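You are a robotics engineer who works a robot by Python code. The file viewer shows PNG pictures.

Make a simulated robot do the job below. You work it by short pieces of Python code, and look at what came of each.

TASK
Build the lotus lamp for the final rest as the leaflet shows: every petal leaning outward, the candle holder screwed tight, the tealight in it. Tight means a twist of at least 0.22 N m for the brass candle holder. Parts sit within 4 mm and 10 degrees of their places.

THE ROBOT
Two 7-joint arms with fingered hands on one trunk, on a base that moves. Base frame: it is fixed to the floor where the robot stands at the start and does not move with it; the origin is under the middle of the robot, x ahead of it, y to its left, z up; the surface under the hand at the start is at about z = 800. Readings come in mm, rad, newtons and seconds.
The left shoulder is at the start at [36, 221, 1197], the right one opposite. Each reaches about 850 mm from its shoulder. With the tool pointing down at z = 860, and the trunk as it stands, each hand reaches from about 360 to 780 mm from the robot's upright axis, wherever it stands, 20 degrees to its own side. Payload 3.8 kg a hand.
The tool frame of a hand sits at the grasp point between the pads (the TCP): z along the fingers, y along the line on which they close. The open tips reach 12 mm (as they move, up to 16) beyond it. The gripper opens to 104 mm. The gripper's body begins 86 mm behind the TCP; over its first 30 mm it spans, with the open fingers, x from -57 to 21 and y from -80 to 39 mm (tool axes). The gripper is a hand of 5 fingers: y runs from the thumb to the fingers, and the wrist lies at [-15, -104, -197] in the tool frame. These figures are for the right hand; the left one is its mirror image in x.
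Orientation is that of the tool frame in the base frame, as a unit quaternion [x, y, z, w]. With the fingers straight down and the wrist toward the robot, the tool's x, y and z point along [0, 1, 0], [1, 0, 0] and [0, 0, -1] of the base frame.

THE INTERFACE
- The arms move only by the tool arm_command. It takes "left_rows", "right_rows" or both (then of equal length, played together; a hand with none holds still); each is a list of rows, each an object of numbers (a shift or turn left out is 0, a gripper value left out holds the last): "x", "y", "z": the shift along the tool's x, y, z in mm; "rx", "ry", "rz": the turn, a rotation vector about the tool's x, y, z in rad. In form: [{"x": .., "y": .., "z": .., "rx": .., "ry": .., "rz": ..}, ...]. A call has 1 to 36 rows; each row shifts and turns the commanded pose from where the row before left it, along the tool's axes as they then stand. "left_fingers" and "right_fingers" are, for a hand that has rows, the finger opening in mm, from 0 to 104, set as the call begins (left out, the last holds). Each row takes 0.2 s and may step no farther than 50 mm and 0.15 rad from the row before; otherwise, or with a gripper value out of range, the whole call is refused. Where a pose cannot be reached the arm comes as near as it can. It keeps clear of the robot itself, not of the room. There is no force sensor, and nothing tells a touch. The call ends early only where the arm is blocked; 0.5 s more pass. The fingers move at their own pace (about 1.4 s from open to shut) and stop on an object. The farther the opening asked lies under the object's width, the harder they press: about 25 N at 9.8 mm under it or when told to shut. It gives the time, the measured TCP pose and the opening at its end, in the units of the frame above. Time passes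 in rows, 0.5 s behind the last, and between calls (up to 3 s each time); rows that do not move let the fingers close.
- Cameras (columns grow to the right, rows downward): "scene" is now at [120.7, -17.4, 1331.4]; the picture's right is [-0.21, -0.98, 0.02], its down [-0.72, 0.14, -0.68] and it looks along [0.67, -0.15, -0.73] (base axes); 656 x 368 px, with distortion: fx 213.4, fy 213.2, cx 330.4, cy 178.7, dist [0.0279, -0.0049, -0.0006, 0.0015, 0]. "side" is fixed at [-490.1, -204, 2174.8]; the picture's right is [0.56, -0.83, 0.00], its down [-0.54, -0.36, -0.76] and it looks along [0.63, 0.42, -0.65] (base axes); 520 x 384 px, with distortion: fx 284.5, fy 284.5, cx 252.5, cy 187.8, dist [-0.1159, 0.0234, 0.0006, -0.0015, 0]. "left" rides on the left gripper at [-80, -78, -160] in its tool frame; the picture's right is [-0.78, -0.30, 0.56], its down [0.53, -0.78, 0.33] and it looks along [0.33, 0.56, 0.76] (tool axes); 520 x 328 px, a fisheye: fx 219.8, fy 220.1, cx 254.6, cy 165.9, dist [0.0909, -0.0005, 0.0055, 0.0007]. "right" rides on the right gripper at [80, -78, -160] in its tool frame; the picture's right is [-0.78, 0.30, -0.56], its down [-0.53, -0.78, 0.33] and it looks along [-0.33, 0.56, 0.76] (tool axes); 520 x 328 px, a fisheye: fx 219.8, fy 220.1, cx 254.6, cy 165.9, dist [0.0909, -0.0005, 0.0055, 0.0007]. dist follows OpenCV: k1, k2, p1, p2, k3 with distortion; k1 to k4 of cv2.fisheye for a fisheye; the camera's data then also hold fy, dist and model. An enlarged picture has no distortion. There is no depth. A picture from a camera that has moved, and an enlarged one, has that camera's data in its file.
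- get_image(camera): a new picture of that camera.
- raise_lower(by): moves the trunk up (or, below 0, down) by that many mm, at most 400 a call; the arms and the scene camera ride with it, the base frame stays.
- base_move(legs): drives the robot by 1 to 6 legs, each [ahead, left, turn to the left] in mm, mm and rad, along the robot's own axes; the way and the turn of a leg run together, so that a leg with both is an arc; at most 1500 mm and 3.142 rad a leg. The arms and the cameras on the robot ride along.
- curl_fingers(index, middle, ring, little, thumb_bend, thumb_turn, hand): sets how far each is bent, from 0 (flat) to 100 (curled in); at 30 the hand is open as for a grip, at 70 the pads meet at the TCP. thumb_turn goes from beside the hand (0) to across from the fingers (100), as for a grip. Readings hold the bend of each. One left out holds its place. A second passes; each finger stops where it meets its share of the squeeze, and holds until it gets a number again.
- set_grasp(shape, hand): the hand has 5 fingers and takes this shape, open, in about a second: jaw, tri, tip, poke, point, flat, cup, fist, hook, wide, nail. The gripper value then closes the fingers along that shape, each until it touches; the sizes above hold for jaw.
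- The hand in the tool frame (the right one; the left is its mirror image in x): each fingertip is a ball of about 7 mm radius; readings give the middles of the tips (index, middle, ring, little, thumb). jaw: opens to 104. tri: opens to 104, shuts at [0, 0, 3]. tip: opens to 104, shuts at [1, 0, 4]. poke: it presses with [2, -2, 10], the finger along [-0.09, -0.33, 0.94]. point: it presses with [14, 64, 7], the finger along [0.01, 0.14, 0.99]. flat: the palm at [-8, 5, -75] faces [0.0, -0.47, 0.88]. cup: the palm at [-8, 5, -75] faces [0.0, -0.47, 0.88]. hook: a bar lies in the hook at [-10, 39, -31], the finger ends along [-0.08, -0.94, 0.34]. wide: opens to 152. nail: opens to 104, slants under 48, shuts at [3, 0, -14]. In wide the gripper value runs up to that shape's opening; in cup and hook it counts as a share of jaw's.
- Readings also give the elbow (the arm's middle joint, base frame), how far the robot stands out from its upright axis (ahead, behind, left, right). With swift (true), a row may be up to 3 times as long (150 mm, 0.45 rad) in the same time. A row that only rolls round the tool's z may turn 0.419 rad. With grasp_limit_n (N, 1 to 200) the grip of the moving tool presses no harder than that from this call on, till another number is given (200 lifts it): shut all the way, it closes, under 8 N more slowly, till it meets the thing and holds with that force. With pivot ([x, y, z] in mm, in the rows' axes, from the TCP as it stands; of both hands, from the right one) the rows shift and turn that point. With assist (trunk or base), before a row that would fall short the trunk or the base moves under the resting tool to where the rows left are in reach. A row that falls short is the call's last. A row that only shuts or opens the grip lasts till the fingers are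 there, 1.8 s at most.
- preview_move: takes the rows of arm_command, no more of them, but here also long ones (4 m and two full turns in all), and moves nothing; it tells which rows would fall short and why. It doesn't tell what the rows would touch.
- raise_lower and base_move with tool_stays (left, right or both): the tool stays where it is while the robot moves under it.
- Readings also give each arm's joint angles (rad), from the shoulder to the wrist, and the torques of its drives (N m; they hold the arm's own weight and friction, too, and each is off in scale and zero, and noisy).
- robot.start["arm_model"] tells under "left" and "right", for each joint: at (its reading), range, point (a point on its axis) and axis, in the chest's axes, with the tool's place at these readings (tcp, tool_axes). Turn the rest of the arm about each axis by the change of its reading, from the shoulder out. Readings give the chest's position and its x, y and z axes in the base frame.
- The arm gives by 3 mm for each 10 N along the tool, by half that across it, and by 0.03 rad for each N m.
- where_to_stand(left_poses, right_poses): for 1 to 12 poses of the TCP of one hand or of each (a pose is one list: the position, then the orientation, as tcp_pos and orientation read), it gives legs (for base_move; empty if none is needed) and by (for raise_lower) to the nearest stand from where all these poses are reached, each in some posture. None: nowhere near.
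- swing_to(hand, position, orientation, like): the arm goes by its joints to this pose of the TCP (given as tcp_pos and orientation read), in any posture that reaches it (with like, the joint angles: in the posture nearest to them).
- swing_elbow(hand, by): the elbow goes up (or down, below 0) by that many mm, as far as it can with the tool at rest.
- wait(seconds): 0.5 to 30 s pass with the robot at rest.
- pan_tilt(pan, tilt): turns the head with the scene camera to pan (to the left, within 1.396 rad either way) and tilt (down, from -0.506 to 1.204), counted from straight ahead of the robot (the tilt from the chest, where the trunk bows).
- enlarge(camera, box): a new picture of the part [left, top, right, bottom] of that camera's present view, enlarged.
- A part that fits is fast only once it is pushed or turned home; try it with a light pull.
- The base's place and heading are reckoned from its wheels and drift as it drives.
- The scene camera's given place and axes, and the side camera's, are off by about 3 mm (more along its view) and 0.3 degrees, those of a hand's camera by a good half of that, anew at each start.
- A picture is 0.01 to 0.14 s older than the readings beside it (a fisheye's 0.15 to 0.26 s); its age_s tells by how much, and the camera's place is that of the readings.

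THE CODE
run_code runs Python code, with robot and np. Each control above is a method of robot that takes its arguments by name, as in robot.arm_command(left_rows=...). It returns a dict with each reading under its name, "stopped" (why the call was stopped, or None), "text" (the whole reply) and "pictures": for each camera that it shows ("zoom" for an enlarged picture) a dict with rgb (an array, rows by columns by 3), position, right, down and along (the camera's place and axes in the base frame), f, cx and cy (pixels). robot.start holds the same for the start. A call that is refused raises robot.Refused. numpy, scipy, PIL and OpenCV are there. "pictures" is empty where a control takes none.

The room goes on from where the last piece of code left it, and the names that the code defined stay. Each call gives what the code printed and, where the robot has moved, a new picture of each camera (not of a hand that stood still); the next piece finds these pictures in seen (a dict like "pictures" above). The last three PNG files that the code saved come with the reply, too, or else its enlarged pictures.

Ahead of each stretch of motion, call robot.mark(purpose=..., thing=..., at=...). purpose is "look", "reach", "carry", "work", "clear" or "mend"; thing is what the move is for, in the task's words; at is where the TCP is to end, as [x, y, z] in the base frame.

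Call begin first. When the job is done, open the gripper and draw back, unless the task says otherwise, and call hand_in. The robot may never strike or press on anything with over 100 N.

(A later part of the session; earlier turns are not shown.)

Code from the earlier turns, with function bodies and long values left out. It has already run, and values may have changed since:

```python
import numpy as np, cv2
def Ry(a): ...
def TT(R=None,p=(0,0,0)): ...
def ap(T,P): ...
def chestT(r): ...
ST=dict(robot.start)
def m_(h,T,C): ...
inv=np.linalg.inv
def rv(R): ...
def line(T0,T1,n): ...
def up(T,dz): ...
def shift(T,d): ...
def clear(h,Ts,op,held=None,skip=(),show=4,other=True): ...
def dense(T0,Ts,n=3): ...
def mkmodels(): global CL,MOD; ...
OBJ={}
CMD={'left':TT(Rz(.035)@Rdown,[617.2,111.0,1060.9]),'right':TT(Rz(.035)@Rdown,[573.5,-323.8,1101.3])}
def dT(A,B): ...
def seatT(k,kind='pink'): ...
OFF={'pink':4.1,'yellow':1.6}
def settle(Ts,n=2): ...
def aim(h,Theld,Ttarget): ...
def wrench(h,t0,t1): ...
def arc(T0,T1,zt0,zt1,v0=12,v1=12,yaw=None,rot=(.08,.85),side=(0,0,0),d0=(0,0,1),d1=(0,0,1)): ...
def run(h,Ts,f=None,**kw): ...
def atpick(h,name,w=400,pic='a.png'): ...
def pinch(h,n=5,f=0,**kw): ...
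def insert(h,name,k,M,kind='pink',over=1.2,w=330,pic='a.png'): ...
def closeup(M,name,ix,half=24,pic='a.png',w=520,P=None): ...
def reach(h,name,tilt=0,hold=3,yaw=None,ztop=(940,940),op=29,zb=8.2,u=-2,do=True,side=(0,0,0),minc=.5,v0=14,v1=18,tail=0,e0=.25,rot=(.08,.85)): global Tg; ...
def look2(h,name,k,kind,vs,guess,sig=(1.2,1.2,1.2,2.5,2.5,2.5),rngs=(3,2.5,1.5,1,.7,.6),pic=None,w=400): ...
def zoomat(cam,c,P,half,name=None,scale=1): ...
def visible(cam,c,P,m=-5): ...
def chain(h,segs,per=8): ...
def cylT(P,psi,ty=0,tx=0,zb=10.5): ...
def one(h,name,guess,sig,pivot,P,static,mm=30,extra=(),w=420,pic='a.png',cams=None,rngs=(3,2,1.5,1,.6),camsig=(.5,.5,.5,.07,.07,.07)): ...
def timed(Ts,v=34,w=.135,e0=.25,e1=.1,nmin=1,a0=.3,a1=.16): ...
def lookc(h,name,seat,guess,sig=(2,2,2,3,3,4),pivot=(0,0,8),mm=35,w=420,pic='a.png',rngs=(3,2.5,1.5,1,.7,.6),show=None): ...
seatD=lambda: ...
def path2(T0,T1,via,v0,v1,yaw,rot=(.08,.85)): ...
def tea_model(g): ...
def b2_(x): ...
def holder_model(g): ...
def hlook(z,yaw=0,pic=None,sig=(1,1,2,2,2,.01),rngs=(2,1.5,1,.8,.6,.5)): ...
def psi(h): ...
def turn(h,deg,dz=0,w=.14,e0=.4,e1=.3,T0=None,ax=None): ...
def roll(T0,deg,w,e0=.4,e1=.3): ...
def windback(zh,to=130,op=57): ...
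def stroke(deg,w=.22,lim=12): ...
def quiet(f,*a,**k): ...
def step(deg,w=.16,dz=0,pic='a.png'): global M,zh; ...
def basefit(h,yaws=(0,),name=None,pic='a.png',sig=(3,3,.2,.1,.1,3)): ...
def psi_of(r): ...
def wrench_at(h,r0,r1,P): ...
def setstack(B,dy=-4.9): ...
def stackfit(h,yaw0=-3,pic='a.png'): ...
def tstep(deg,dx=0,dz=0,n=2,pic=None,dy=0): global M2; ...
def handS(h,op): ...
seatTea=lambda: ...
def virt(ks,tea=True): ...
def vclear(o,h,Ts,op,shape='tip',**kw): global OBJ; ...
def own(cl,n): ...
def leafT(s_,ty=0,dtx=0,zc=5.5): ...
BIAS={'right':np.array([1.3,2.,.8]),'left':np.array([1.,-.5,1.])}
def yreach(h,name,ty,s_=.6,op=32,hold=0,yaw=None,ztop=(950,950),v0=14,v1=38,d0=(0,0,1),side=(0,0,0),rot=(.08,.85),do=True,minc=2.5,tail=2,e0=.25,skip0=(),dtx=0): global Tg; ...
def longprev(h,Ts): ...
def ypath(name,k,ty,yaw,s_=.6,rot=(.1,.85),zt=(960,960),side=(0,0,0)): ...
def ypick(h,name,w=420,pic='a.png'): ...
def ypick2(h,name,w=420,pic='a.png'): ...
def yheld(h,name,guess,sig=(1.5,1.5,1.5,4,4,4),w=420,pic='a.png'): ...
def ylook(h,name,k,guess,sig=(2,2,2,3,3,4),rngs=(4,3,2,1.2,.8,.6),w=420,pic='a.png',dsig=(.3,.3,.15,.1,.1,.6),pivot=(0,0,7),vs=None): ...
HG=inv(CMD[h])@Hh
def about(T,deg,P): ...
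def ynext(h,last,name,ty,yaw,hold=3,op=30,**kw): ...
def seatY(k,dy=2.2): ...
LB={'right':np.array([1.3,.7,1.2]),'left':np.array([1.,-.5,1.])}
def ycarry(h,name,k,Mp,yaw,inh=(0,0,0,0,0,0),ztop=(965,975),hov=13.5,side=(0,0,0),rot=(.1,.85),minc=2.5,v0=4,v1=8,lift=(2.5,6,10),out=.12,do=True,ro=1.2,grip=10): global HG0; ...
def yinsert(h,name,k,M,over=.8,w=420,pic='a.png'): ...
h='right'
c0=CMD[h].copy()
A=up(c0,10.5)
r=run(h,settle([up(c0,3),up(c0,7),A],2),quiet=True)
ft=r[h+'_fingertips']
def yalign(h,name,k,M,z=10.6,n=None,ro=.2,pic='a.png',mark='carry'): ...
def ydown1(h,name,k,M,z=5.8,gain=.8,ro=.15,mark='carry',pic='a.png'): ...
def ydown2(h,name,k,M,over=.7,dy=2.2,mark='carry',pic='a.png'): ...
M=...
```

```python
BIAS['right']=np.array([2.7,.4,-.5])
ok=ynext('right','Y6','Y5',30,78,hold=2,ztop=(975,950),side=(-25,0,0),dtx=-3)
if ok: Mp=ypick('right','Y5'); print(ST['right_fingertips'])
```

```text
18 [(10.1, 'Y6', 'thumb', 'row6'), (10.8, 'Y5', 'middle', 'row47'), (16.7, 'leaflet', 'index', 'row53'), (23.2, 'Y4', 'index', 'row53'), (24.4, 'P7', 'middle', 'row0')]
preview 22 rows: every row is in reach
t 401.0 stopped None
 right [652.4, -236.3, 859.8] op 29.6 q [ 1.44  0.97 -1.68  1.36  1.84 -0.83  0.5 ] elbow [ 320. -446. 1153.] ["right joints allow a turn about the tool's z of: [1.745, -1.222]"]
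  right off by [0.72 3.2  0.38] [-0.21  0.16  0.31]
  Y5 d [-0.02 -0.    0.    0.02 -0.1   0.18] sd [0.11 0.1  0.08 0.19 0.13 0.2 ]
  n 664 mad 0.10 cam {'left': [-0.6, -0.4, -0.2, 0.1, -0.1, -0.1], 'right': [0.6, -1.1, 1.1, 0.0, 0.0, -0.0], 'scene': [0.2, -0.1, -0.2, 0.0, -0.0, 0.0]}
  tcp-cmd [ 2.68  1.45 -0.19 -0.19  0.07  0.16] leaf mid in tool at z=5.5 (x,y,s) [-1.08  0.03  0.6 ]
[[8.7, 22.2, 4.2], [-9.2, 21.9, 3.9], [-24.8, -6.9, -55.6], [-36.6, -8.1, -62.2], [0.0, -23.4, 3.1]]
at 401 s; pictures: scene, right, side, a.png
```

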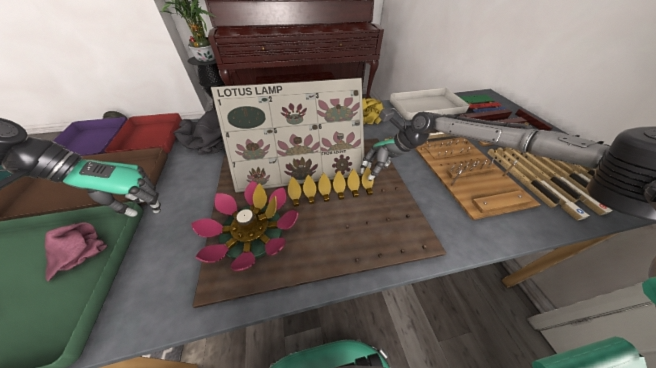

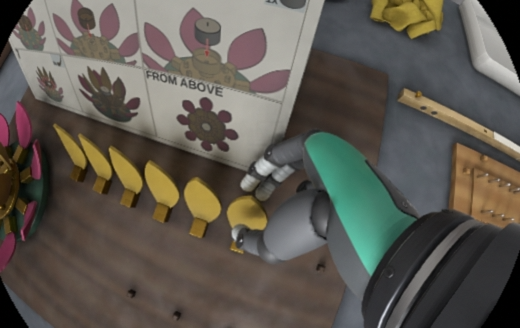

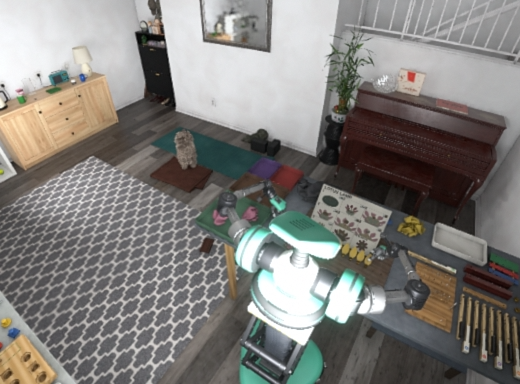

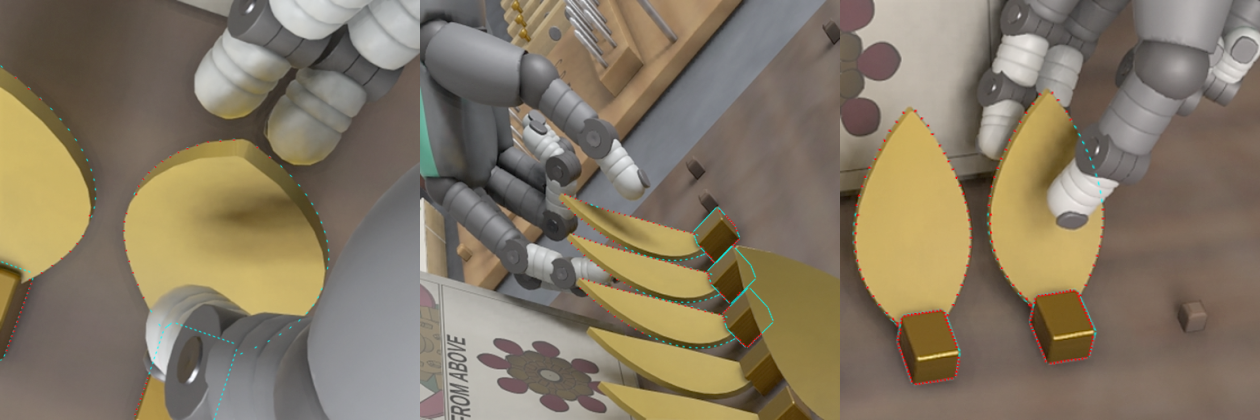

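```python
def ylift(h,name,k,Mp,grip=10,z=14,pic='a.png'):
    c0=CMD[h].copy(); pinch(h,4,0,grasp_limit_n=grip); HG0=inv(Mp['tcp'])@Mp[name]
    robot.mark(purpose='carry',thing='yellow petal',at=(seatT(k,'yellow')@inv(HG0))[:3,3].round().tolist())
    r=run(h,settle([up(c0,2.5),up(c0,6),up(c0,10),up(c0,z)],2),quiet=True); ft=r[h+'_fingertips']; print(' lift',r['stopped'],ft[0],ft[1],ft[4])
    M=yheld(h,name,up(Mp[name],z),sig=(2,2,1.5,4,4,4),pic=pic); D=inv(HG0)@inv(M['tcp'])@M[name]
    print('  in-hand',np.r_[ap(D,[35,0,44])-[35,0,44],np.degrees(rv(D[:3,:3]))].round(1),'rise',(M[name][2,3]-Mp[name][2,3]).round(1),'tcp-cmd',dT(M['tcp'],CMD[h])); return M
def ycarry(h,name,k,Mh,yaw,ztop=(965,975),hov=12.5,side=(0,0,0),rot=(.1,.85),minc=2.5,v0=5,v1=8,out=.12,do=True,ro=.6):
    global HG
    c0=CMD[h]; HG=inv(Mh['tcp'])@Mh[name]; S=seatT(k,'yellow'); H=up(S@TT(None,[ro,0,0]),hov); Th=shift(H@inv(HG),-LB[h])
    d1=S[:3,:3]@np.array([out,0,1]); d1/=np.linalg.norm(d1)
    pr=timed(arc(c0,Th,*ztop,v0,v1,yaw,rot,side,d1=d1),e0=.25,e1=.15)
    Dn=dense(c0,pr); cl=clear(h,[shift(T,LB[h]) for T in Dn],4,held=(name,HG),show=6); print(len(pr),cl); pr=settle(pr,2)
    if not run(h,pr,prev=True) or cl[0][0]<minc or not do: print('NOT RUN'); return None
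    robot.mark(purpose='carry',thing='yellow petal',at=up(Th,-hov)[:3,3].round().tolist())
    r=run(h,pr); ft=r[h+'_fingertips']; print(' ',ft[0],ft[1],ft[4])
    M=ylook(h,name,k,H,sig=(2,2,2,3,3,3),rngs=(4,3,2.5,1.5,1,.7,.6))
    D=inv(HG)@inv(M['tcp'])@M[name]; print('  in-hand',np.r_[ap(D,[35,0,44])-[35,0,44],np.degrees(rv(D[:3,:3]))].round(1)); return M
Mh=ylift('right','Y5',0,Mp)
ycarry('right','Y5',0,Mh,13,ztop=(985,1010),side=(-25,0,0),do=False)
```

```text
pinch None 0.2 [9.2, 3.6, 3.3] [0.1, -8.8, 3.2]
 lift None [9.2, 3.6, 3.3] [-8.9, 4.8, 4.3] [0.1, -8.8, 3.2]
  Y5 d [-1.3  -1.02  2.38  1.84 -1.98  1.87] sd [0.1  0.12 0.14 0.25 0.17 0.23]
  n 776 mad 0.10 cam {'left': [-0.6, -0.7, -0.3, 0.1, -0.1, -0.1], 'right': [0.7, -0.8, 0.9, -0.1, 0.1, -0.1], 'scene': [0.0, -0.1, -0.7, 0.0, 0.0, 0.1]}
  in-hand [-1.8 -0.5  2.5  1.9 -2.   1.8] rise 15.2 tcp-cmd [ 3.17  0.92 -0.3  -0.3   0.06  0.18]
18 [(3.6, 'disc', 'held', 'row53'), (5.4, 'holder', 'held', 'row53'), (8.2, 'Y7', 'held', 'row53'), (9.1, 'tea', 'held', 'row53'), (13.7, 'Y7', 'little', 'row53'), (14.5, 'Y6', 'held', 'row34')]
preview 20 rows: every row is in reach
NOT RUN
at 405 s; pictures: scene, right, side, a.png
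```

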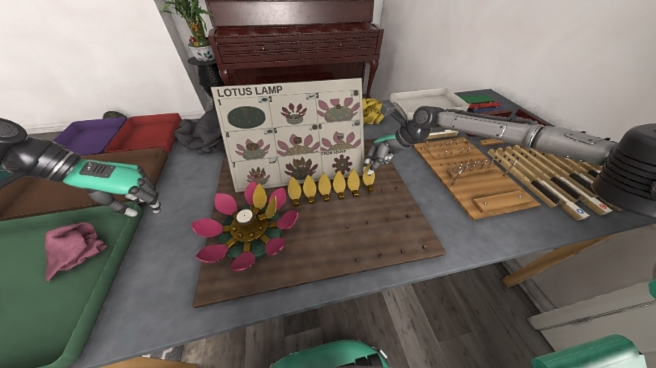

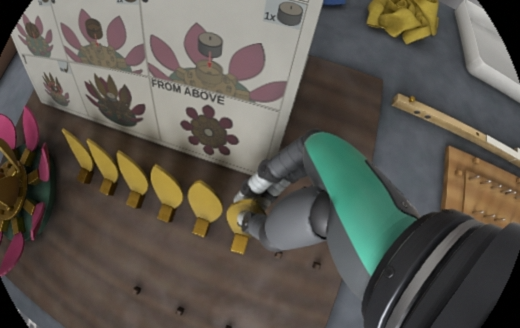

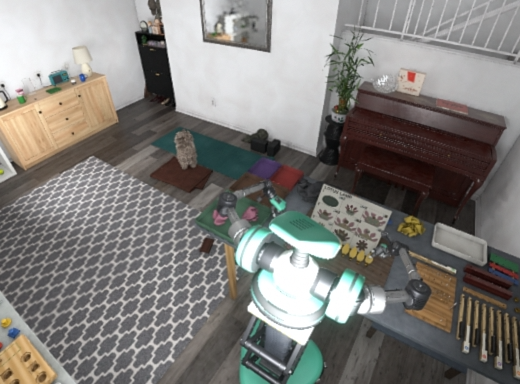

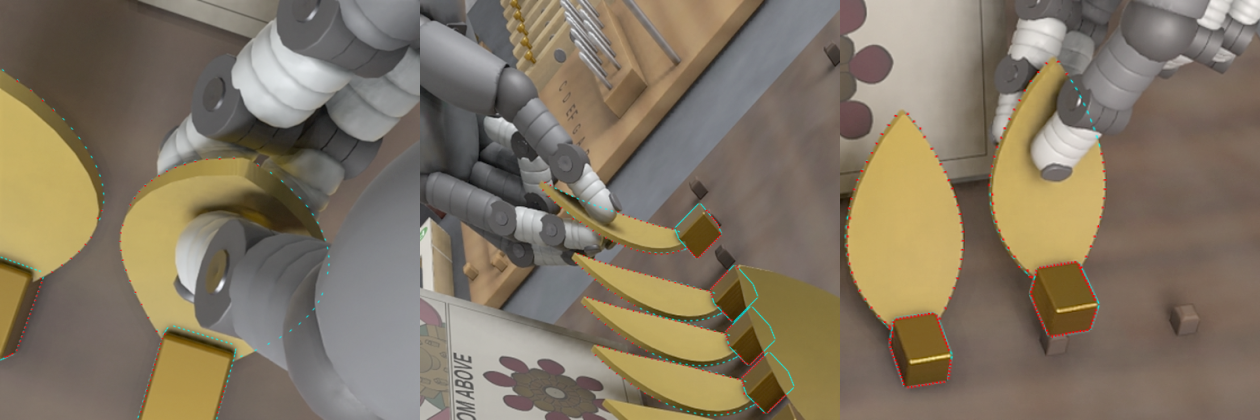

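```python
M=ycarry('right','Y5',0,Mh,13,ztop=(990,1018),side=(-22,0,0))
```

```text
18 [(3.6, 'disc', 'held', 'row53'), (5.4, 'holder', 'held', 'row53'), (8.2, 'Y7', 'held', 'row53'), (9.1, 'tea', 'held', 'row53'), (13.7, 'Y7', 'little', 'row53'), (14.6, 'Y4', 'held', 'row0')]
preview 20 rows: every row is in reach
t 408.8 stopped None
 right [622.2, 135.5, 906.2] op 0.2 q [ 1.58  0.15 -1.74  1.18  1.62 -0.91  1.08] elbow [ 429. -235. 1167.] ["right joints allow a turn about the tool's z of: [0.873, -1.396]"]
  right off by [0.47 1.27 1.44] [0.16 0.01 0.1 ]
  [9.3, 3.9, 4.0] [-8.1, 5.7, 3.6] [0.1, -8.8, 3.2]
  Y5 d [-0.7   0.53 -0.83 -1.34  0.57 -1.09] sd [0.16 0.13 0.14 0.28 0.15 0.33]
  base d [ 0.15 -0.09 -0.02 -0.01  0.03 -0.04] sd [0.12 0.1  0.07 0.02 0.03 0.04]
  disc d [ 0.26 -0.01 -0.1   0.09  0.02  0.09] sd [0.12 0.1  0.08 0.05 0.06 0.05]
  n 4264 mad 0.17 cam {'left': [-0.6, -0.6, -1.5, 0.0, -0.1, -0.0], 'right': [-0.5, -0.0, -1.4, -0.0, 0.1, 0.0], 'scene': [0.3, 0.3, -0.5, 0.0, 0.0, -0.0]}
  REL [-0.39  0.42 11.76 -1.19  0.57 -1.44] tcp-cmd [ 0.78  1.42  1.34  0.15 -0.12  0.02] 
  disc in base [-0.41  0.07 16.41 -4.27 -0.24 -0.07] base [549.15 118.4   -4.79]
  in-hand [-0.  -0.1 -1.3 -1.5  0.7 -1.1]
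at 409 s; pictures: scene, right, side, a.png
```

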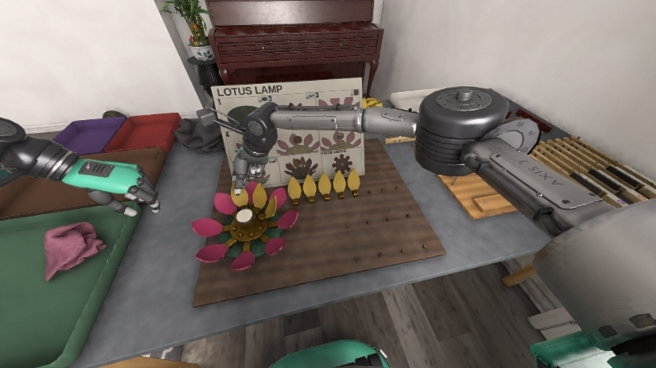

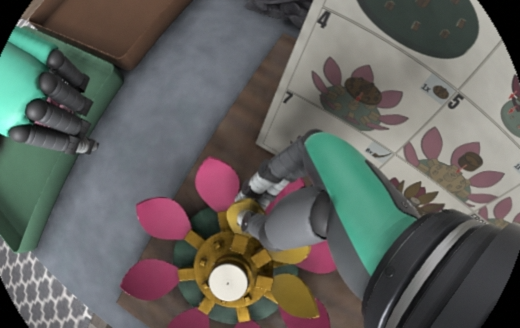

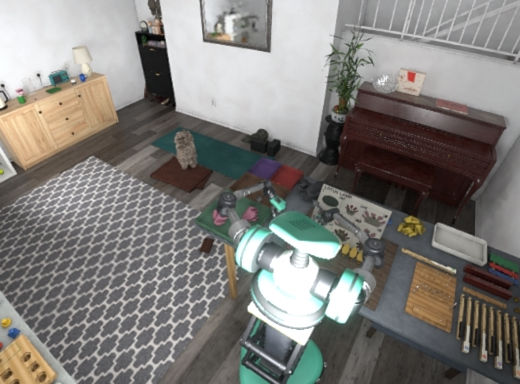

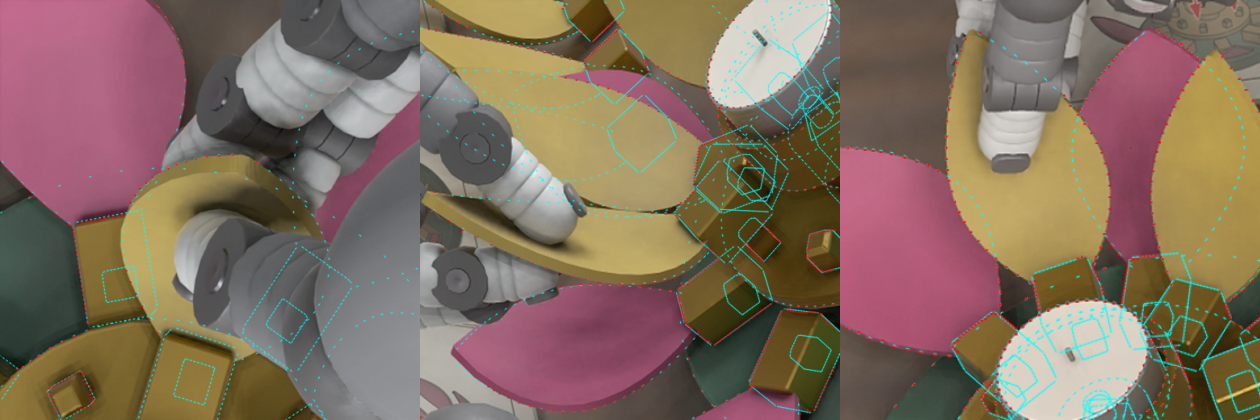

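```python
M=ydown1('right','Y5',0,M,gain=1.0)
if M['rel'][2]<6.9: ok,M=ydown2('right','Y5',0,M)
```

```text
down None [8.2, 4.1, 4.5] [-8.1, 5.7, 3.6] [0.1, -8.8, 3.2]
  Y5 d [-0.1   0.12  0.18 -0.95  0.68 -0.27] sd [0.15 0.13 0.13 0.2  0.15 0.24]
  base d [ 0.07 -0.01 -0.02 -0.01  0.01 -0.02] sd [0.12 0.1  0.07 0.02 0.03 0.04]
  disc d [ 0.09  0.   -0.06  0.03 -0.    0.01] sd [0.12 0.1  0.08 0.05 0.06 0.05]
  n 4251 mad 0.17 cam {'left': [-0.9, -0.7, -1.5, 0.0, -0.1, -0.0], 'right': [0.6, -0.5, -1.0, 0.0, 0.2, -0.0], 'scene': [0.2, -0.1, -0.4, 0.0, 0.0, 0.0]}
  REL [-0.25  0.03  6.53 -0.29  0.69 -0.98] tcp-cmd [ 0.61  1.59  1.71  0.   -0.34  0.19] 
  disc in base [-0.39  0.07 16.37 -4.24 -0.24 -0.03] base [549.22 118.38  -4.81]
 home None [7.5, 5.6, 3.3] [-8.1, 5.7, 3.6] [0.1, -8.8, 3.2]
  Y5 d [ 0.12  0.09 -0.43 -1.58  2.1  -0.19] sd [0.16 0.17 0.14 0.21 0.16 0.29]
  base d [ 0.02  0.   -0.03 -0.    0.01  0.03] sd [0.12 0.1  0.07 0.02 0.03 0.04]
  disc d [-0.01 -0.03 -0.02  0.01  0.01 -0.1 ] sd [0.12 0.1  0.08 0.05 0.06 0.05]
  n 4194 mad 0.17 cam {'left': [-0.9, -0.6, -1.5, 0.0, -0.1, -0.0], 'right': [0.7, 0.4, -0.6, 0.0, 0.3, 0.0], 'scene': [0.1, -0.2, -0.3, 0.0, 0.0, 0.0]}
  REL [-0.12  0.04 -0.1   2.08  2.1  -1.59] tcp-cmd [ 1.55  1.93  1.47  0.05 -0.33 -0.03] 
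  disc in base [-0.42  0.04 16.37 -4.37 -0.25 -0.02] base [549.24 118.38  -4.78]
 SEATED
at 411 s; pictures: scene, right, side, a.png
```

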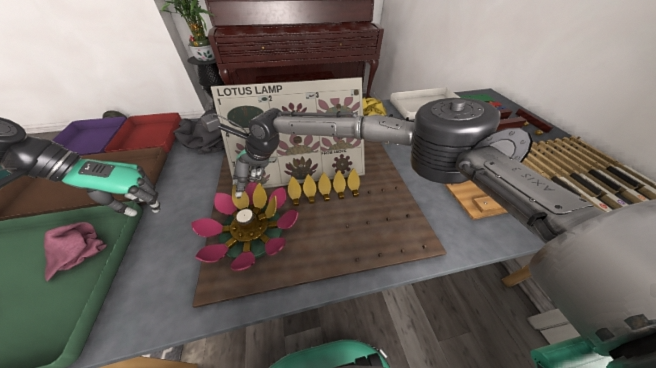

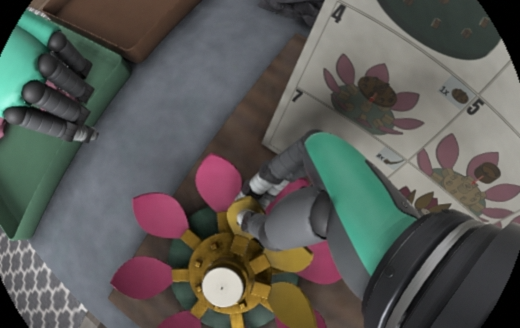

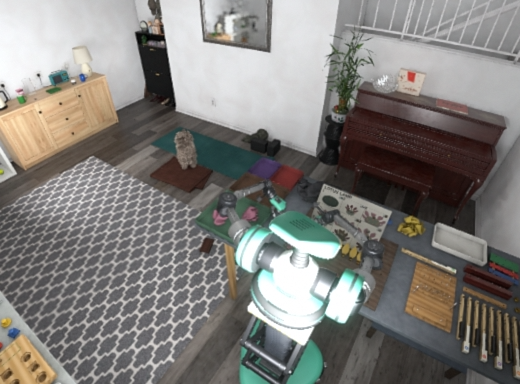

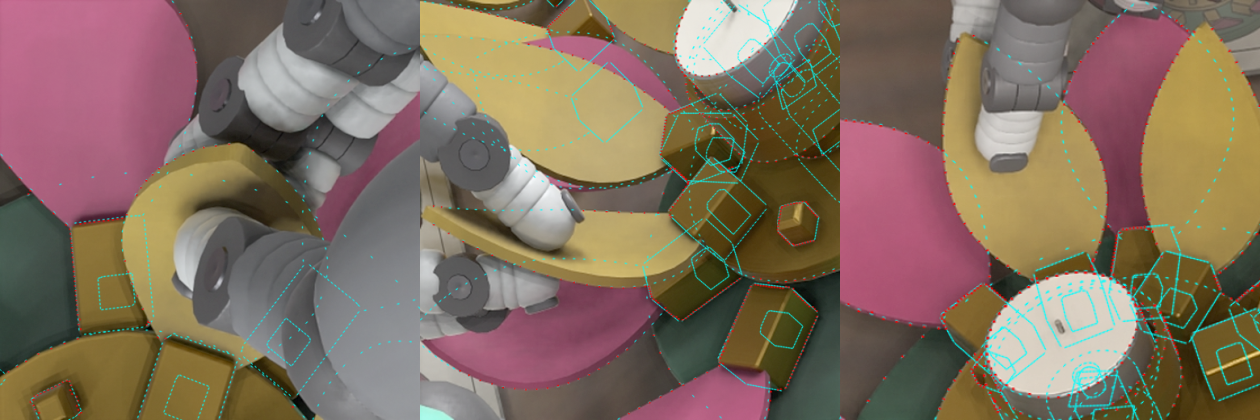

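```python
BIAS['right']=np.array([2.2,.4,-.5])
ok=ynext('right','Y5','Y4',-25,-13,hold=2,ztop=(990,960),side=(-25,0,0),dtx=-1,rot=(.15,.85),do=False)
A,P_=ypath('Y4',3,-25,148,zt=(990,1000),side=(-60,0,0)); print(longprev('right',[up(CMD['right'],60),up(A,80),A]+chain('right',[P_],14))[:330])
C=chestT(ST); print([ (ty,m_('right',seatT(3,'yellow')@leafT(.6,ty,-1),C),m_('right',seatT(3,'yellow')@leafT(.6,ty,-7),C)) for ty in (-35,-25,-15)])
```

```text
18 [(10.2, 'Y4', 'ring', 'row53'), (11.4, 'Y5', 'thumb', 'row5'), (14.3, 'leaflet', 'index', 'row53'), (14.7, 'Y7', 'little', 'row0'), (15.0, 'P3', 'ring', 'row0')]
preview 22 rows: every row is in reach
NOT RUN
every row is in reach
[(-35, 0.67, 0.7), (-25, 0.57, 0.6), (-15, 0.45, 0.48)]
at 411 s; pictures: scene, side
```

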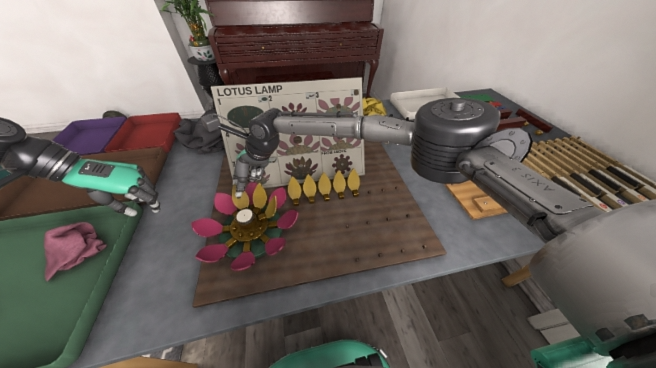

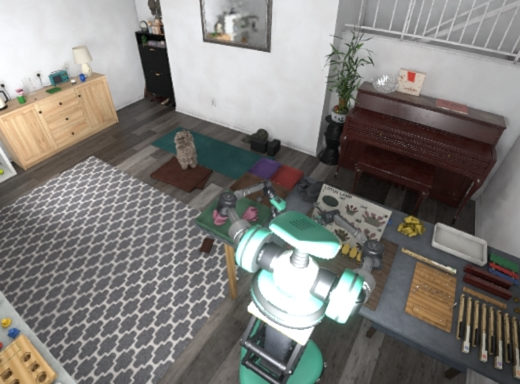

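```python
ok=ynext('right','Y5','Y4',-25,-13,hold=2,ztop=(990,960),side=(-25,0,0),dtx=-1,rot=(.15,.85))
if ok: Mp=ypick('right','Y4'); print(ST['right_fingertips'])
```

```text
18 [(10.2, 'Y4', 'ring', 'row53'), (11.4, 'Y5', 'thumb', 'row5'), (14.3, 'leaflet', 'index', 'row53'), (14.7, 'Y7', 'little', 'row0'), (15.0, 'P3', 'ring', 'row0')]
preview 22 rows: every row is in reach
t 416.8 stopped None
 right [654.3, -187.4, 860.1] op 30.4 q [ 1.74  0.44 -2.07  1.34  1.32 -1.27  0.79] elbow [ 413. -321. 1204.] ["right joints allow a turn about the tool's z of: [1.396, -1.396]"]
  right off by [1.53 1.01 0.54] [-0.01 -0.14  0.1 ]
  Y4 d [ 0.1  -0.07 -0.04  0.11 -0.2   0.2 ] sd [0.11 0.11 0.08 0.2  0.14 0.18]
  n 767 mad 0.11 cam {'left': [-0.6, -0.1, -0.5, 0.1, -0.1, -0.0], 'right': [0.4, -0.8, -1.3, -0.0, 0.0, -0.1], 'scene': [0.2, -0.1, -0.0, 0.0, -0.0, -0.0]}
  tcp-cmd [ 1.75  3.55  0.88  0.06 -0.15  0.04] leaf mid in tool at z=5.5 (x,y,s) [-3.51  0.92  0.63]
[[9.1, 21.5, 3.7], [-7.7, 21.2, 4.1], [-25.3, -6.8, -55.0], [-35.8, -7.9, -62.9], [0.3, -24.1, 3.6]]
at 417 s; pictures: scene, right, side, a.png
```

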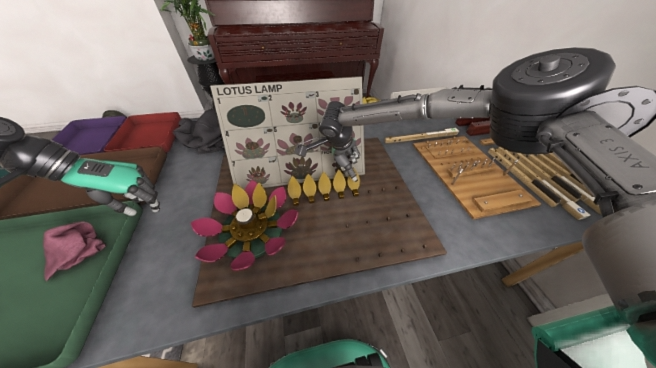

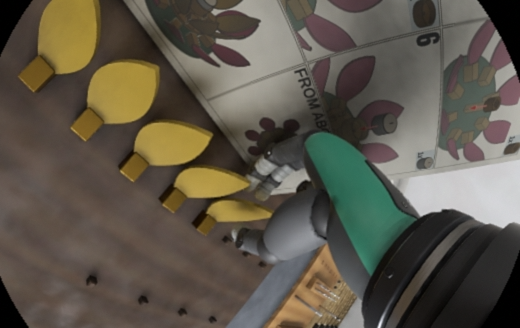

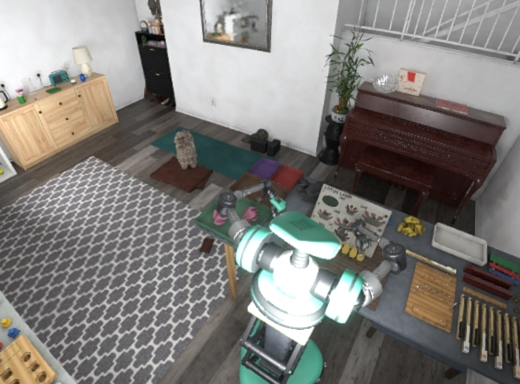

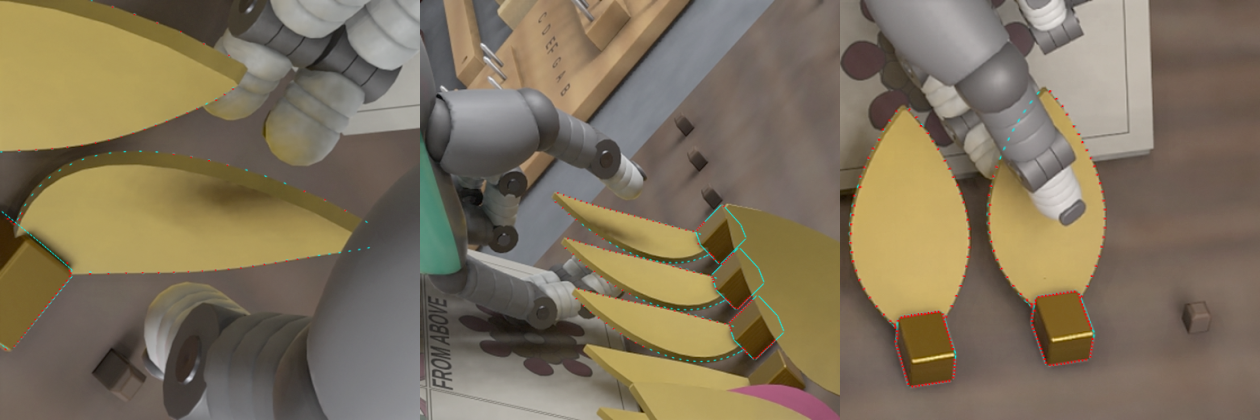

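```python
Mh=ylift('right','Y4',3,Mp)
ycarry('right','Y4',3,Mh,148,ztop=(975,1005),side=(-75,0,0),rot=(.08,.8),do=False)
```

```text
pinch None 1.6 [8.4, 5.7, 3.1] [0.6, -8.9, 2.9]
 lift None [8.4, 5.7, 3.1] [-9.4, 4.9, 4.4] [0.6, -8.9, 2.9]
  Y4 d [-1.21 -0.23  1.91 -0.9  -0.32 -5.24] sd [0.12 0.16 0.15 0.23 0.21 0.21]
  n 850 mad 0.12 cam {'left': [-0.7, -0.8, -0.6, 0.1, -0.1, -0.1], 'right': [0.6, -1.1, -1.4, 0.0, 0.0, -0.1], 'scene': [0.1, -0.1, -0.1, 0.0, 0.0, -0.0]}
  in-hand [-1.6 -0.5  2.  -0.8 -0.2 -5.3] rise 15.7 tcp-cmd [ 2.14  3.79  0.8  -0.03 -0.3   0.09]
28 [(3.6, 'disc', 'held', 'row83'), (5.2, 'holder', 'held', 'row83'), (8.1, 'tea', 'held', 'row83'), (13.7, 'Y3', 'held', 'row0'), (17.2, 'Y3', 'index', 'row0'), (19.0, 'table', 'held', 'row0')]
preview 30 rows: every row is in reach
NOT RUN
at 421 s; pictures: scene, right, side, a.png
```

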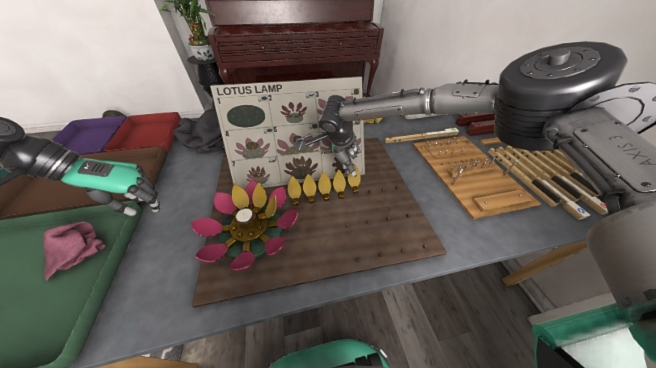

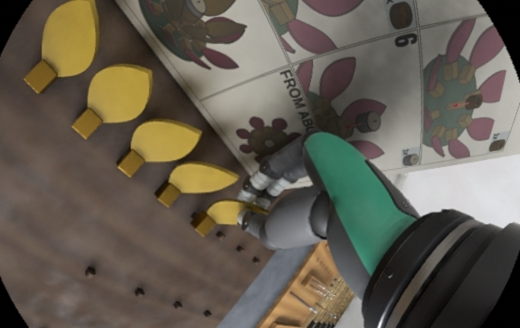

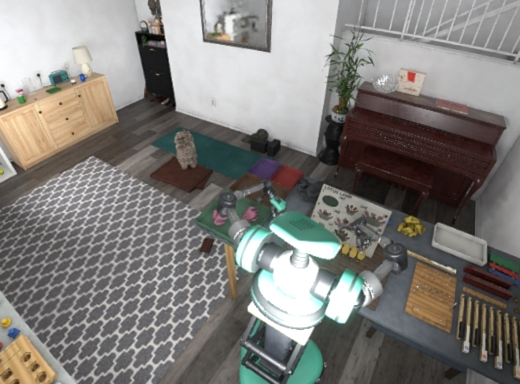

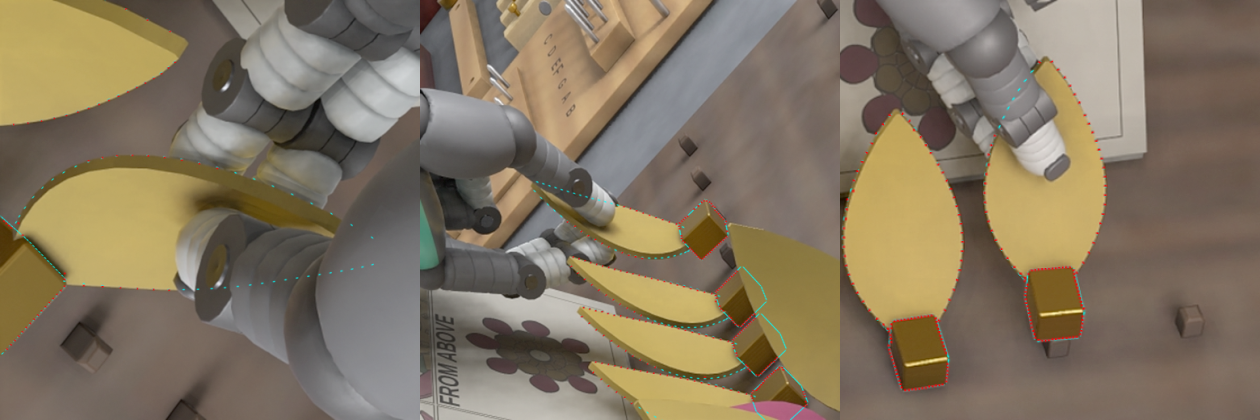

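```python
M=ycarry('right','Y4',3,Mh,153,ztop=(975,1005),side=(-75,0,0),rot=(.08,.8),ro=1.2,hov=13)
```

```text
28 [(4.1, 'disc', 'held', 'row83'), (5.8, 'holder', 'held', 'row83'), (8.7, 'tea', 'held', 'row83'), (13.7, 'Y3', 'held', 'row0'), (17.2, 'Y3', 'index', 'row0'), (19.0, 'table', 'held', 'row0')]
preview 30 rows: every row is in reach
t 426.6 stopped None
 right [481.3, 153.5, 906.7] op 1.6 q [ 1.71  0.13 -1.84  1.68  1.7  -0.89 -1.42] elbow [ 428. -233. 1208.] ["right joints allow a turn about the tool's z of: [3.316, -2.443]"]
  right off by [ 1.71  1.22 -0.06] [0.16 0.05 0.22]
  [8.1, 5.0, 5.0] [-9.9, 3.8, 2.3] [-0.8, -9.4, 2.4]
  Y4 d [ 1.59  2.98  0.93 -2.19 -1.01 -0.32] sd [0.17 0.21 0.17 0.36 0.17 0.36]
  base d [ 0.15  0.04 -0.03 -0.01 -0.   -0.06] sd [0.13 0.11 0.07 0.02 0.03 0.04]
  disc d [ 0.09  0.12  0.08 -0.02 -0.02  0.15] sd [0.13 0.11 0.08 0.06 0.06 0.05]
  n 3939 mad 0.17 cam {'left': [-0.9, -0.4, -0.8, 0.1, -0.0, -0.1], 'right': [-0.5, -2.6, 0.3, 0.0, 0.1, 0.0], 'scene': [-0.2, -0.2, -0.2, 0.0, 0.1, 0.0]}
  REL [ 2.94  2.74 13.88 -0.45 -1.03 -2.19] tcp-cmd [-0.96 -0.55  0.43  0.16  0.18  0.28] 
  disc in base [-0.47  0.11 16.48 -4.17 -0.26 -0.02] base [549.39 118.41  -4.84]
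  in-hand [-0.4  2.   2.3 -2.2 -0.8 -0.6]
at 427 s; pictures: scene, right, side, a.png
```

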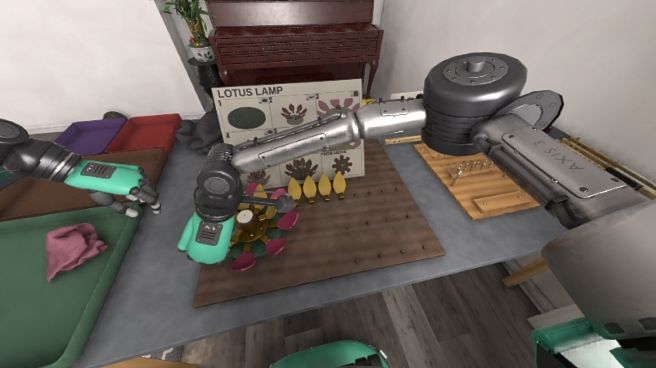

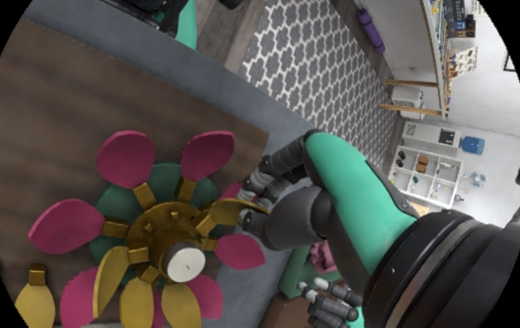

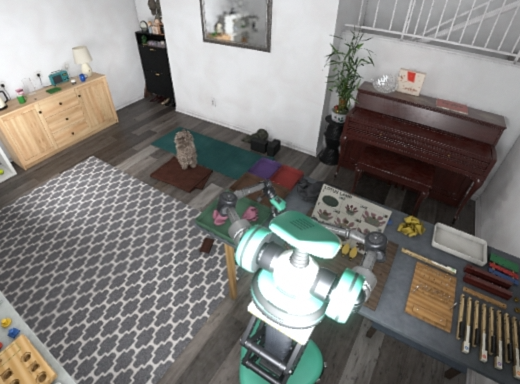

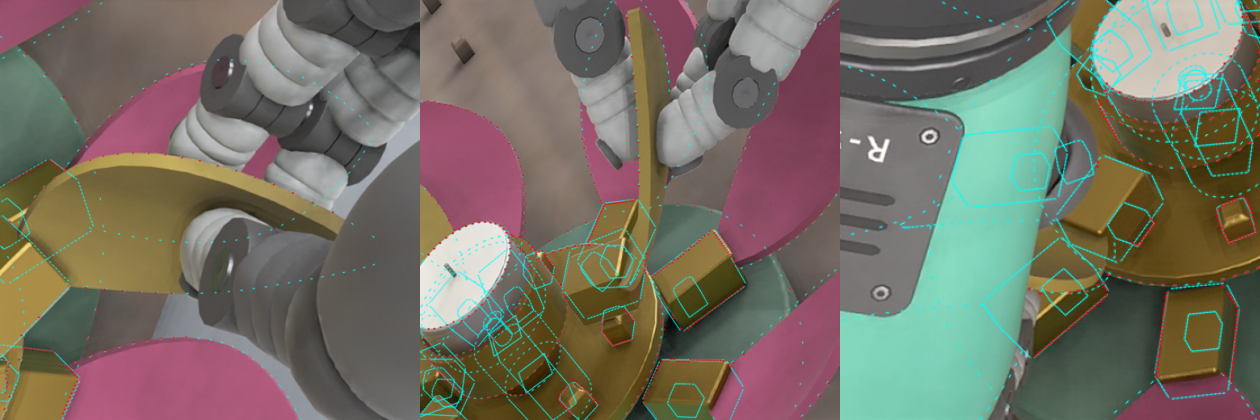

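```python
print([(v['cam'],round(v['f'])) for v in M['vs']])
M2=ylook('right','Y4',3,CMD['right']@HG,sig=(3,3,3,3,3,3),rngs=(5,4,3,2,1.5,1,.7,.6),vs=M['vs'],pic=None)
ix=[i for i,v in enumerate(M['vs']) if i==0 or v['cam']!=M['vs'][i-1]['cam']]; ix[0]=1
closeup(M2,'Y4',ix,half=30,P=ap(M2['Y4'],[8,0,10]),w=500)
```

```text
[('right', 1362), ('right', 740), ('right', 496), ('left', 1326), ('left', 897), ('scene', 1811), ('scene', 1196)]
  Y4 d [ 0.82  1.72  2.05 -2.02 -0.97 -0.52] sd [0.17 0.2  0.17 0.36 0.17 0.37]
  base d [ 0.05  0.02 -0.01 -0.01 -0.   -0.01] sd [0.13 0.11 0.07 0.02 0.03 0.04]
  disc d [ 0.04  0.02  0.01 -0.01 -0.01 -0.02] sd [0.13 0.11 0.08 0.06 0.06 0.05]
  n 3942 mad 0.17 cam {'left': [-1.0, -0.3, -0.8, 0.1, -0.0, -0.1], 'right': [-0.5, -2.6, 0.3, 0.0, 0.1, 0.0], 'scene': [-0.3, -0.2, -0.2, 0.0, 0.1, 0.0]}
  REL [ 2.92  2.83 13.79 -0.63 -1.01 -2.02] tcp-cmd [-0.9  -0.52  0.42  0.15  0.19  0.28] 
  disc in base [-0.48  0.11 16.5  -4.17 -0.27 -0.02] base [549.44 118.42  -4.86]
at 427 s; pictures: a.png
```

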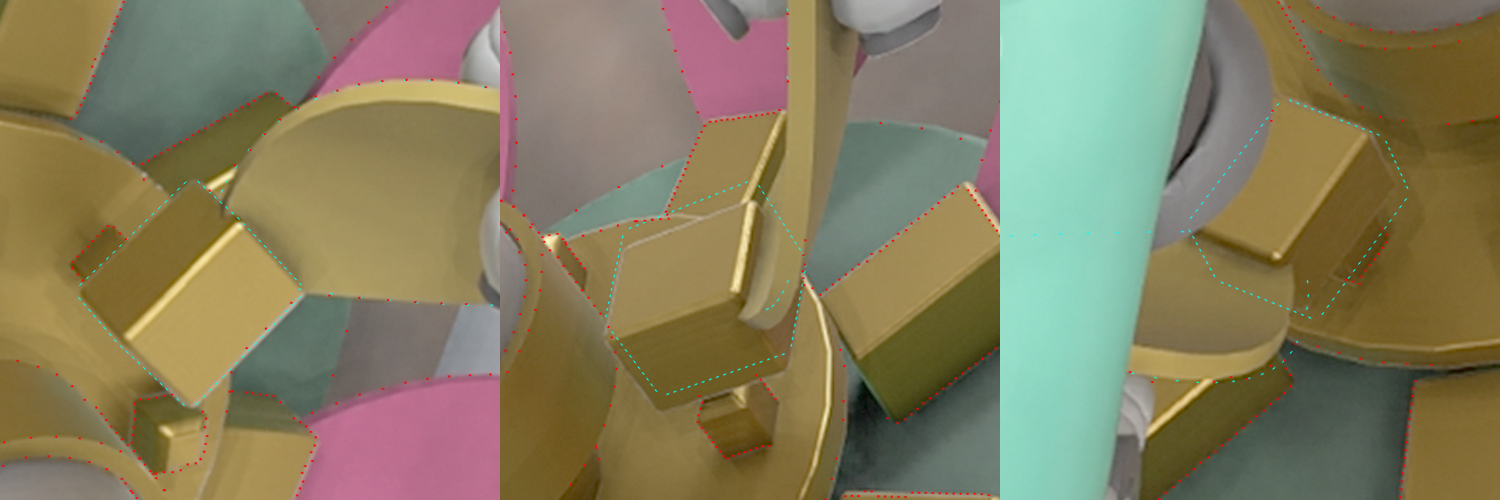

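```python
MOD['yellow'][0]['cls']='any'
vs=M['vs']; res=[]
G0_=M2['Y4']
for d in ([0,0,0],[0,-1.5,-1],[0,-2,-2],[0,0,-2],[-1,-1,-1]):
    Mi=quiet(ylook,'right','Y4',3,G0_@TT(None,d),sig=(3,3,3,3,3,3),rngs=(2,1.5,1,.7,.6),vs=vs,pic=None)
    print(d,Mi['rel'].round(2),Mi['F']['n'],round(Mi['F']['mad'],3)); res.append(Mi)
M2=res[2]; closeup(M2,'Y4',ix,half=30,P=ap(M2['Y4'],[8,0,10]),w=500)
```

```text
[0, 0, 0] [ 2.64  1.73 13.26 -0.07 -0.99 -3.28] 4586 0.173
[0, -1.5, -1] [ 2.48  1.31 12.84 -0.44 -0.87 -3.58] 4609 0.168
[0, -2, -2] [ 2.48  1.31 12.84 -0.44 -0.86 -3.58] 4610 0.168
[0, 0, -2] [ 2.45  1.34 12.82 -0.49 -0.83 -3.55] 4604 0.168
[-1, -1, -1] [ 2.48  1.32 12.83 -0.44 -0.86 -3.59] 4610 0.17
at 427 s; pictures: a.png
```

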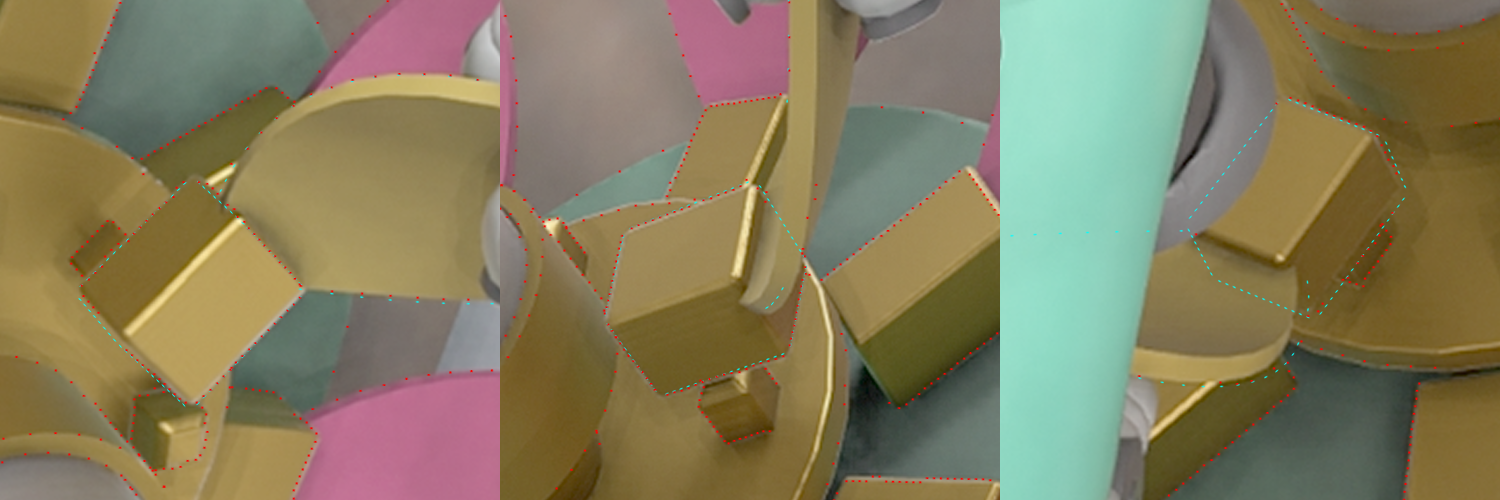

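```python
M=ylook('right','Y4',3,res[2]['Y4'],sig=(3,3,3,3,3,3),rngs=(1.5,1,.7,.6),vs=vs,pic=None)
M=yalign('right','Y4',3,M,z=11,n=2,pic=None)
def yclose(M,name,w=480):
    vs=M['vs']; ix=[i for i,v in enumerate(vs) if i==0 or v['cam']!=vs[i-1]['cam']]
    if len(vs)>1 and vs[1]['cam']==vs[0]['cam']: ix[0]=1
    closeup(M,name,ix,half=30,P=ap(M[name],[8,0,10]),w=w)
yclose(M,'Y4')
```

```text
Y4 d [ 0.07 -0.22  0.14  0.34 -0.04  0.31] sd [0.13 0.15 0.1  0.25 0.13 0.27]
  base d [-0.01 -0.02 -0.01 -0.   -0.02  0.02] sd [0.13 0.11 0.07 0.02 0.03 0.04]
  disc d [-0.02 -0.02 -0.01  0.    0.02 -0.01] sd [0.13 0.11 0.08 0.05 0.05 0.05]
  n 4464 mad 0.18 cam {'left': [-0.9, -0.2, -0.9, 0.1, -0.0, -0.1], 'right': [-0.3, -1.9, -0.2, 0.1, 0.1, 0.1], 'scene': [-0.3, -0.0, -0.1, 0.0, 0.1, 0.0]}
  REL [ 2.54  1.12 13.   -0.12 -0.86 -3.27] tcp-cmd [-0.66 -0.58  0.96  0.15  0.36  0.25] 
  disc in base [-0.52  0.06 16.52 -4.2  -0.18 -0.1 ] base [549.46 118.39  -4.87]
 align None [8.1, 5.0, 5.0] [-9.9, 3.8, 2.3] [-0.8, -9.4, 2.4]
  Y4 d [ 0.22 -0.24  1.13 -0.29  0.16  0.36] sd [0.13 0.14 0.1  0.24 0.13 0.23]
  base d [-0.02 -0.04 -0.02  0.   -0.01 -0.03] sd [0.13 0.1  0.07 0.02 0.03 0.04]
  disc d [ 0.03 -0.03 -0.05  0.03 -0.02  0.02] sd [0.13 0.1  0.08 0.06 0.05 0.05]
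  n 4870 mad 0.17 cam {'left': [-1.0, -0.1, -0.7, 0.1, -0.0, -0.1], 'right': [0.3, -0.9, -1.4, 0.0, -0.0, -0.1], 'scene': [-0.3, -0.1, -0.0, -0.0, 0.1, 0.0]}
  REL [ 0.42 -0.3  12.19  0.34  0.15 -0.26] tcp-cmd [-0.91 -0.55  0.56  0.16 -0.14  0.1 ] 
  disc in base [-0.47  0.08 16.48 -4.15 -0.2  -0.07] base [549.44 118.35  -4.9 ]
at 428 s; pictures: scene, right, side, a.png
```

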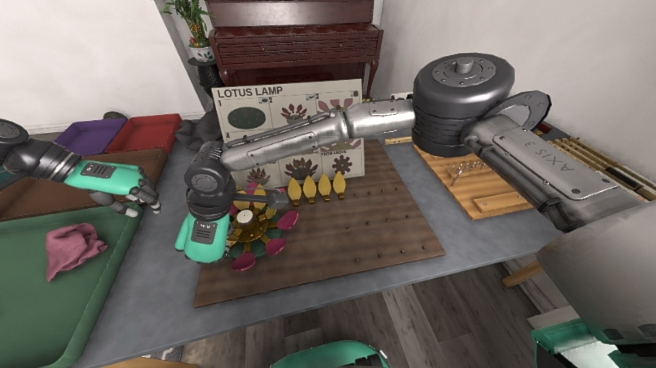

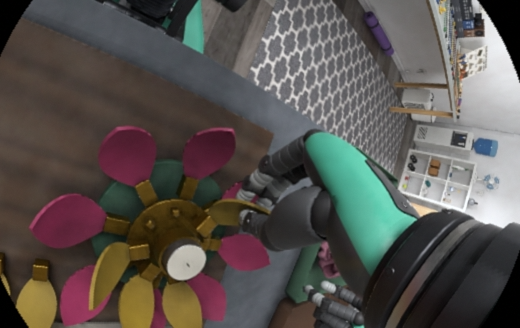

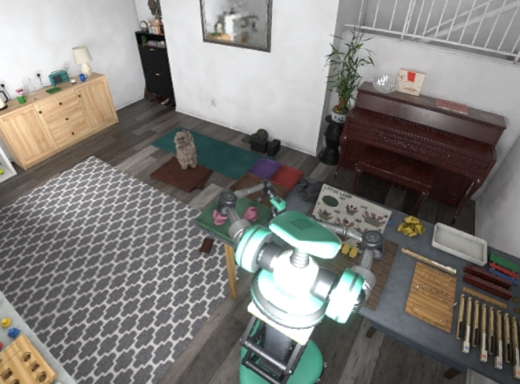

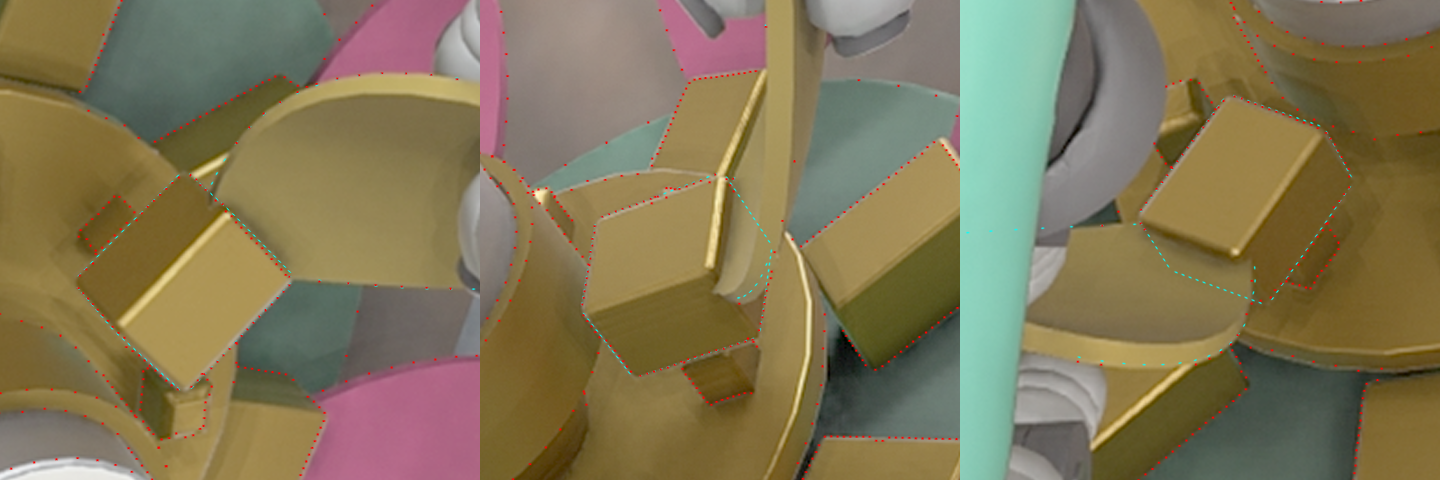

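```python
M=ydown1('right','Y4',3,M,gain=.8,pic=None)
if M['rel'][2]<6.9: ok,M=ydown2('right','Y4',3,M,pic=None)
yclose(M,'Y4')
```

```text
down None [9.1, 5.6, 3.2] [-8.0, 5.0, 3.3] [-0.6, -9.1, 4.0]
  Y4 d [-0.33  0.39  1.97  1.5   2.81  0.43] sd [0.13 0.14 0.1  0.25 0.13 0.23]
  base d [ 0.   -0.02 -0.03 -0.   -0.01  0.01] sd [0.13 0.1  0.07 0.02 0.03 0.04]
  disc d [-0.04 -0.05 -0.01 -0.03  0.01 -0.03] sd [0.13 0.1  0.08 0.06 0.05 0.05]
  n 4779 mad 0.17 cam {'left': [-1.3, -0.3, -0.9, 0.1, -0.0, -0.1], 'right': [0.6, -1.1, -0.4, 0.0, 0.1, -0.1], 'scene': [-0.4, -0.2, 0.1, -0.0, 0.1, 0.0]}
  REL [-0.7   0.54  8.3   0.5   2.8   1.48] tcp-cmd [-1.6   0.11  1.83  0.3  -0.38  0.45] 
  disc in base [-0.51  0.05 16.51 -4.19 -0.17 -0.1 ] base [549.44 118.33  -4.9 ]
at 429 s; pictures: scene, right, side, a.png
```

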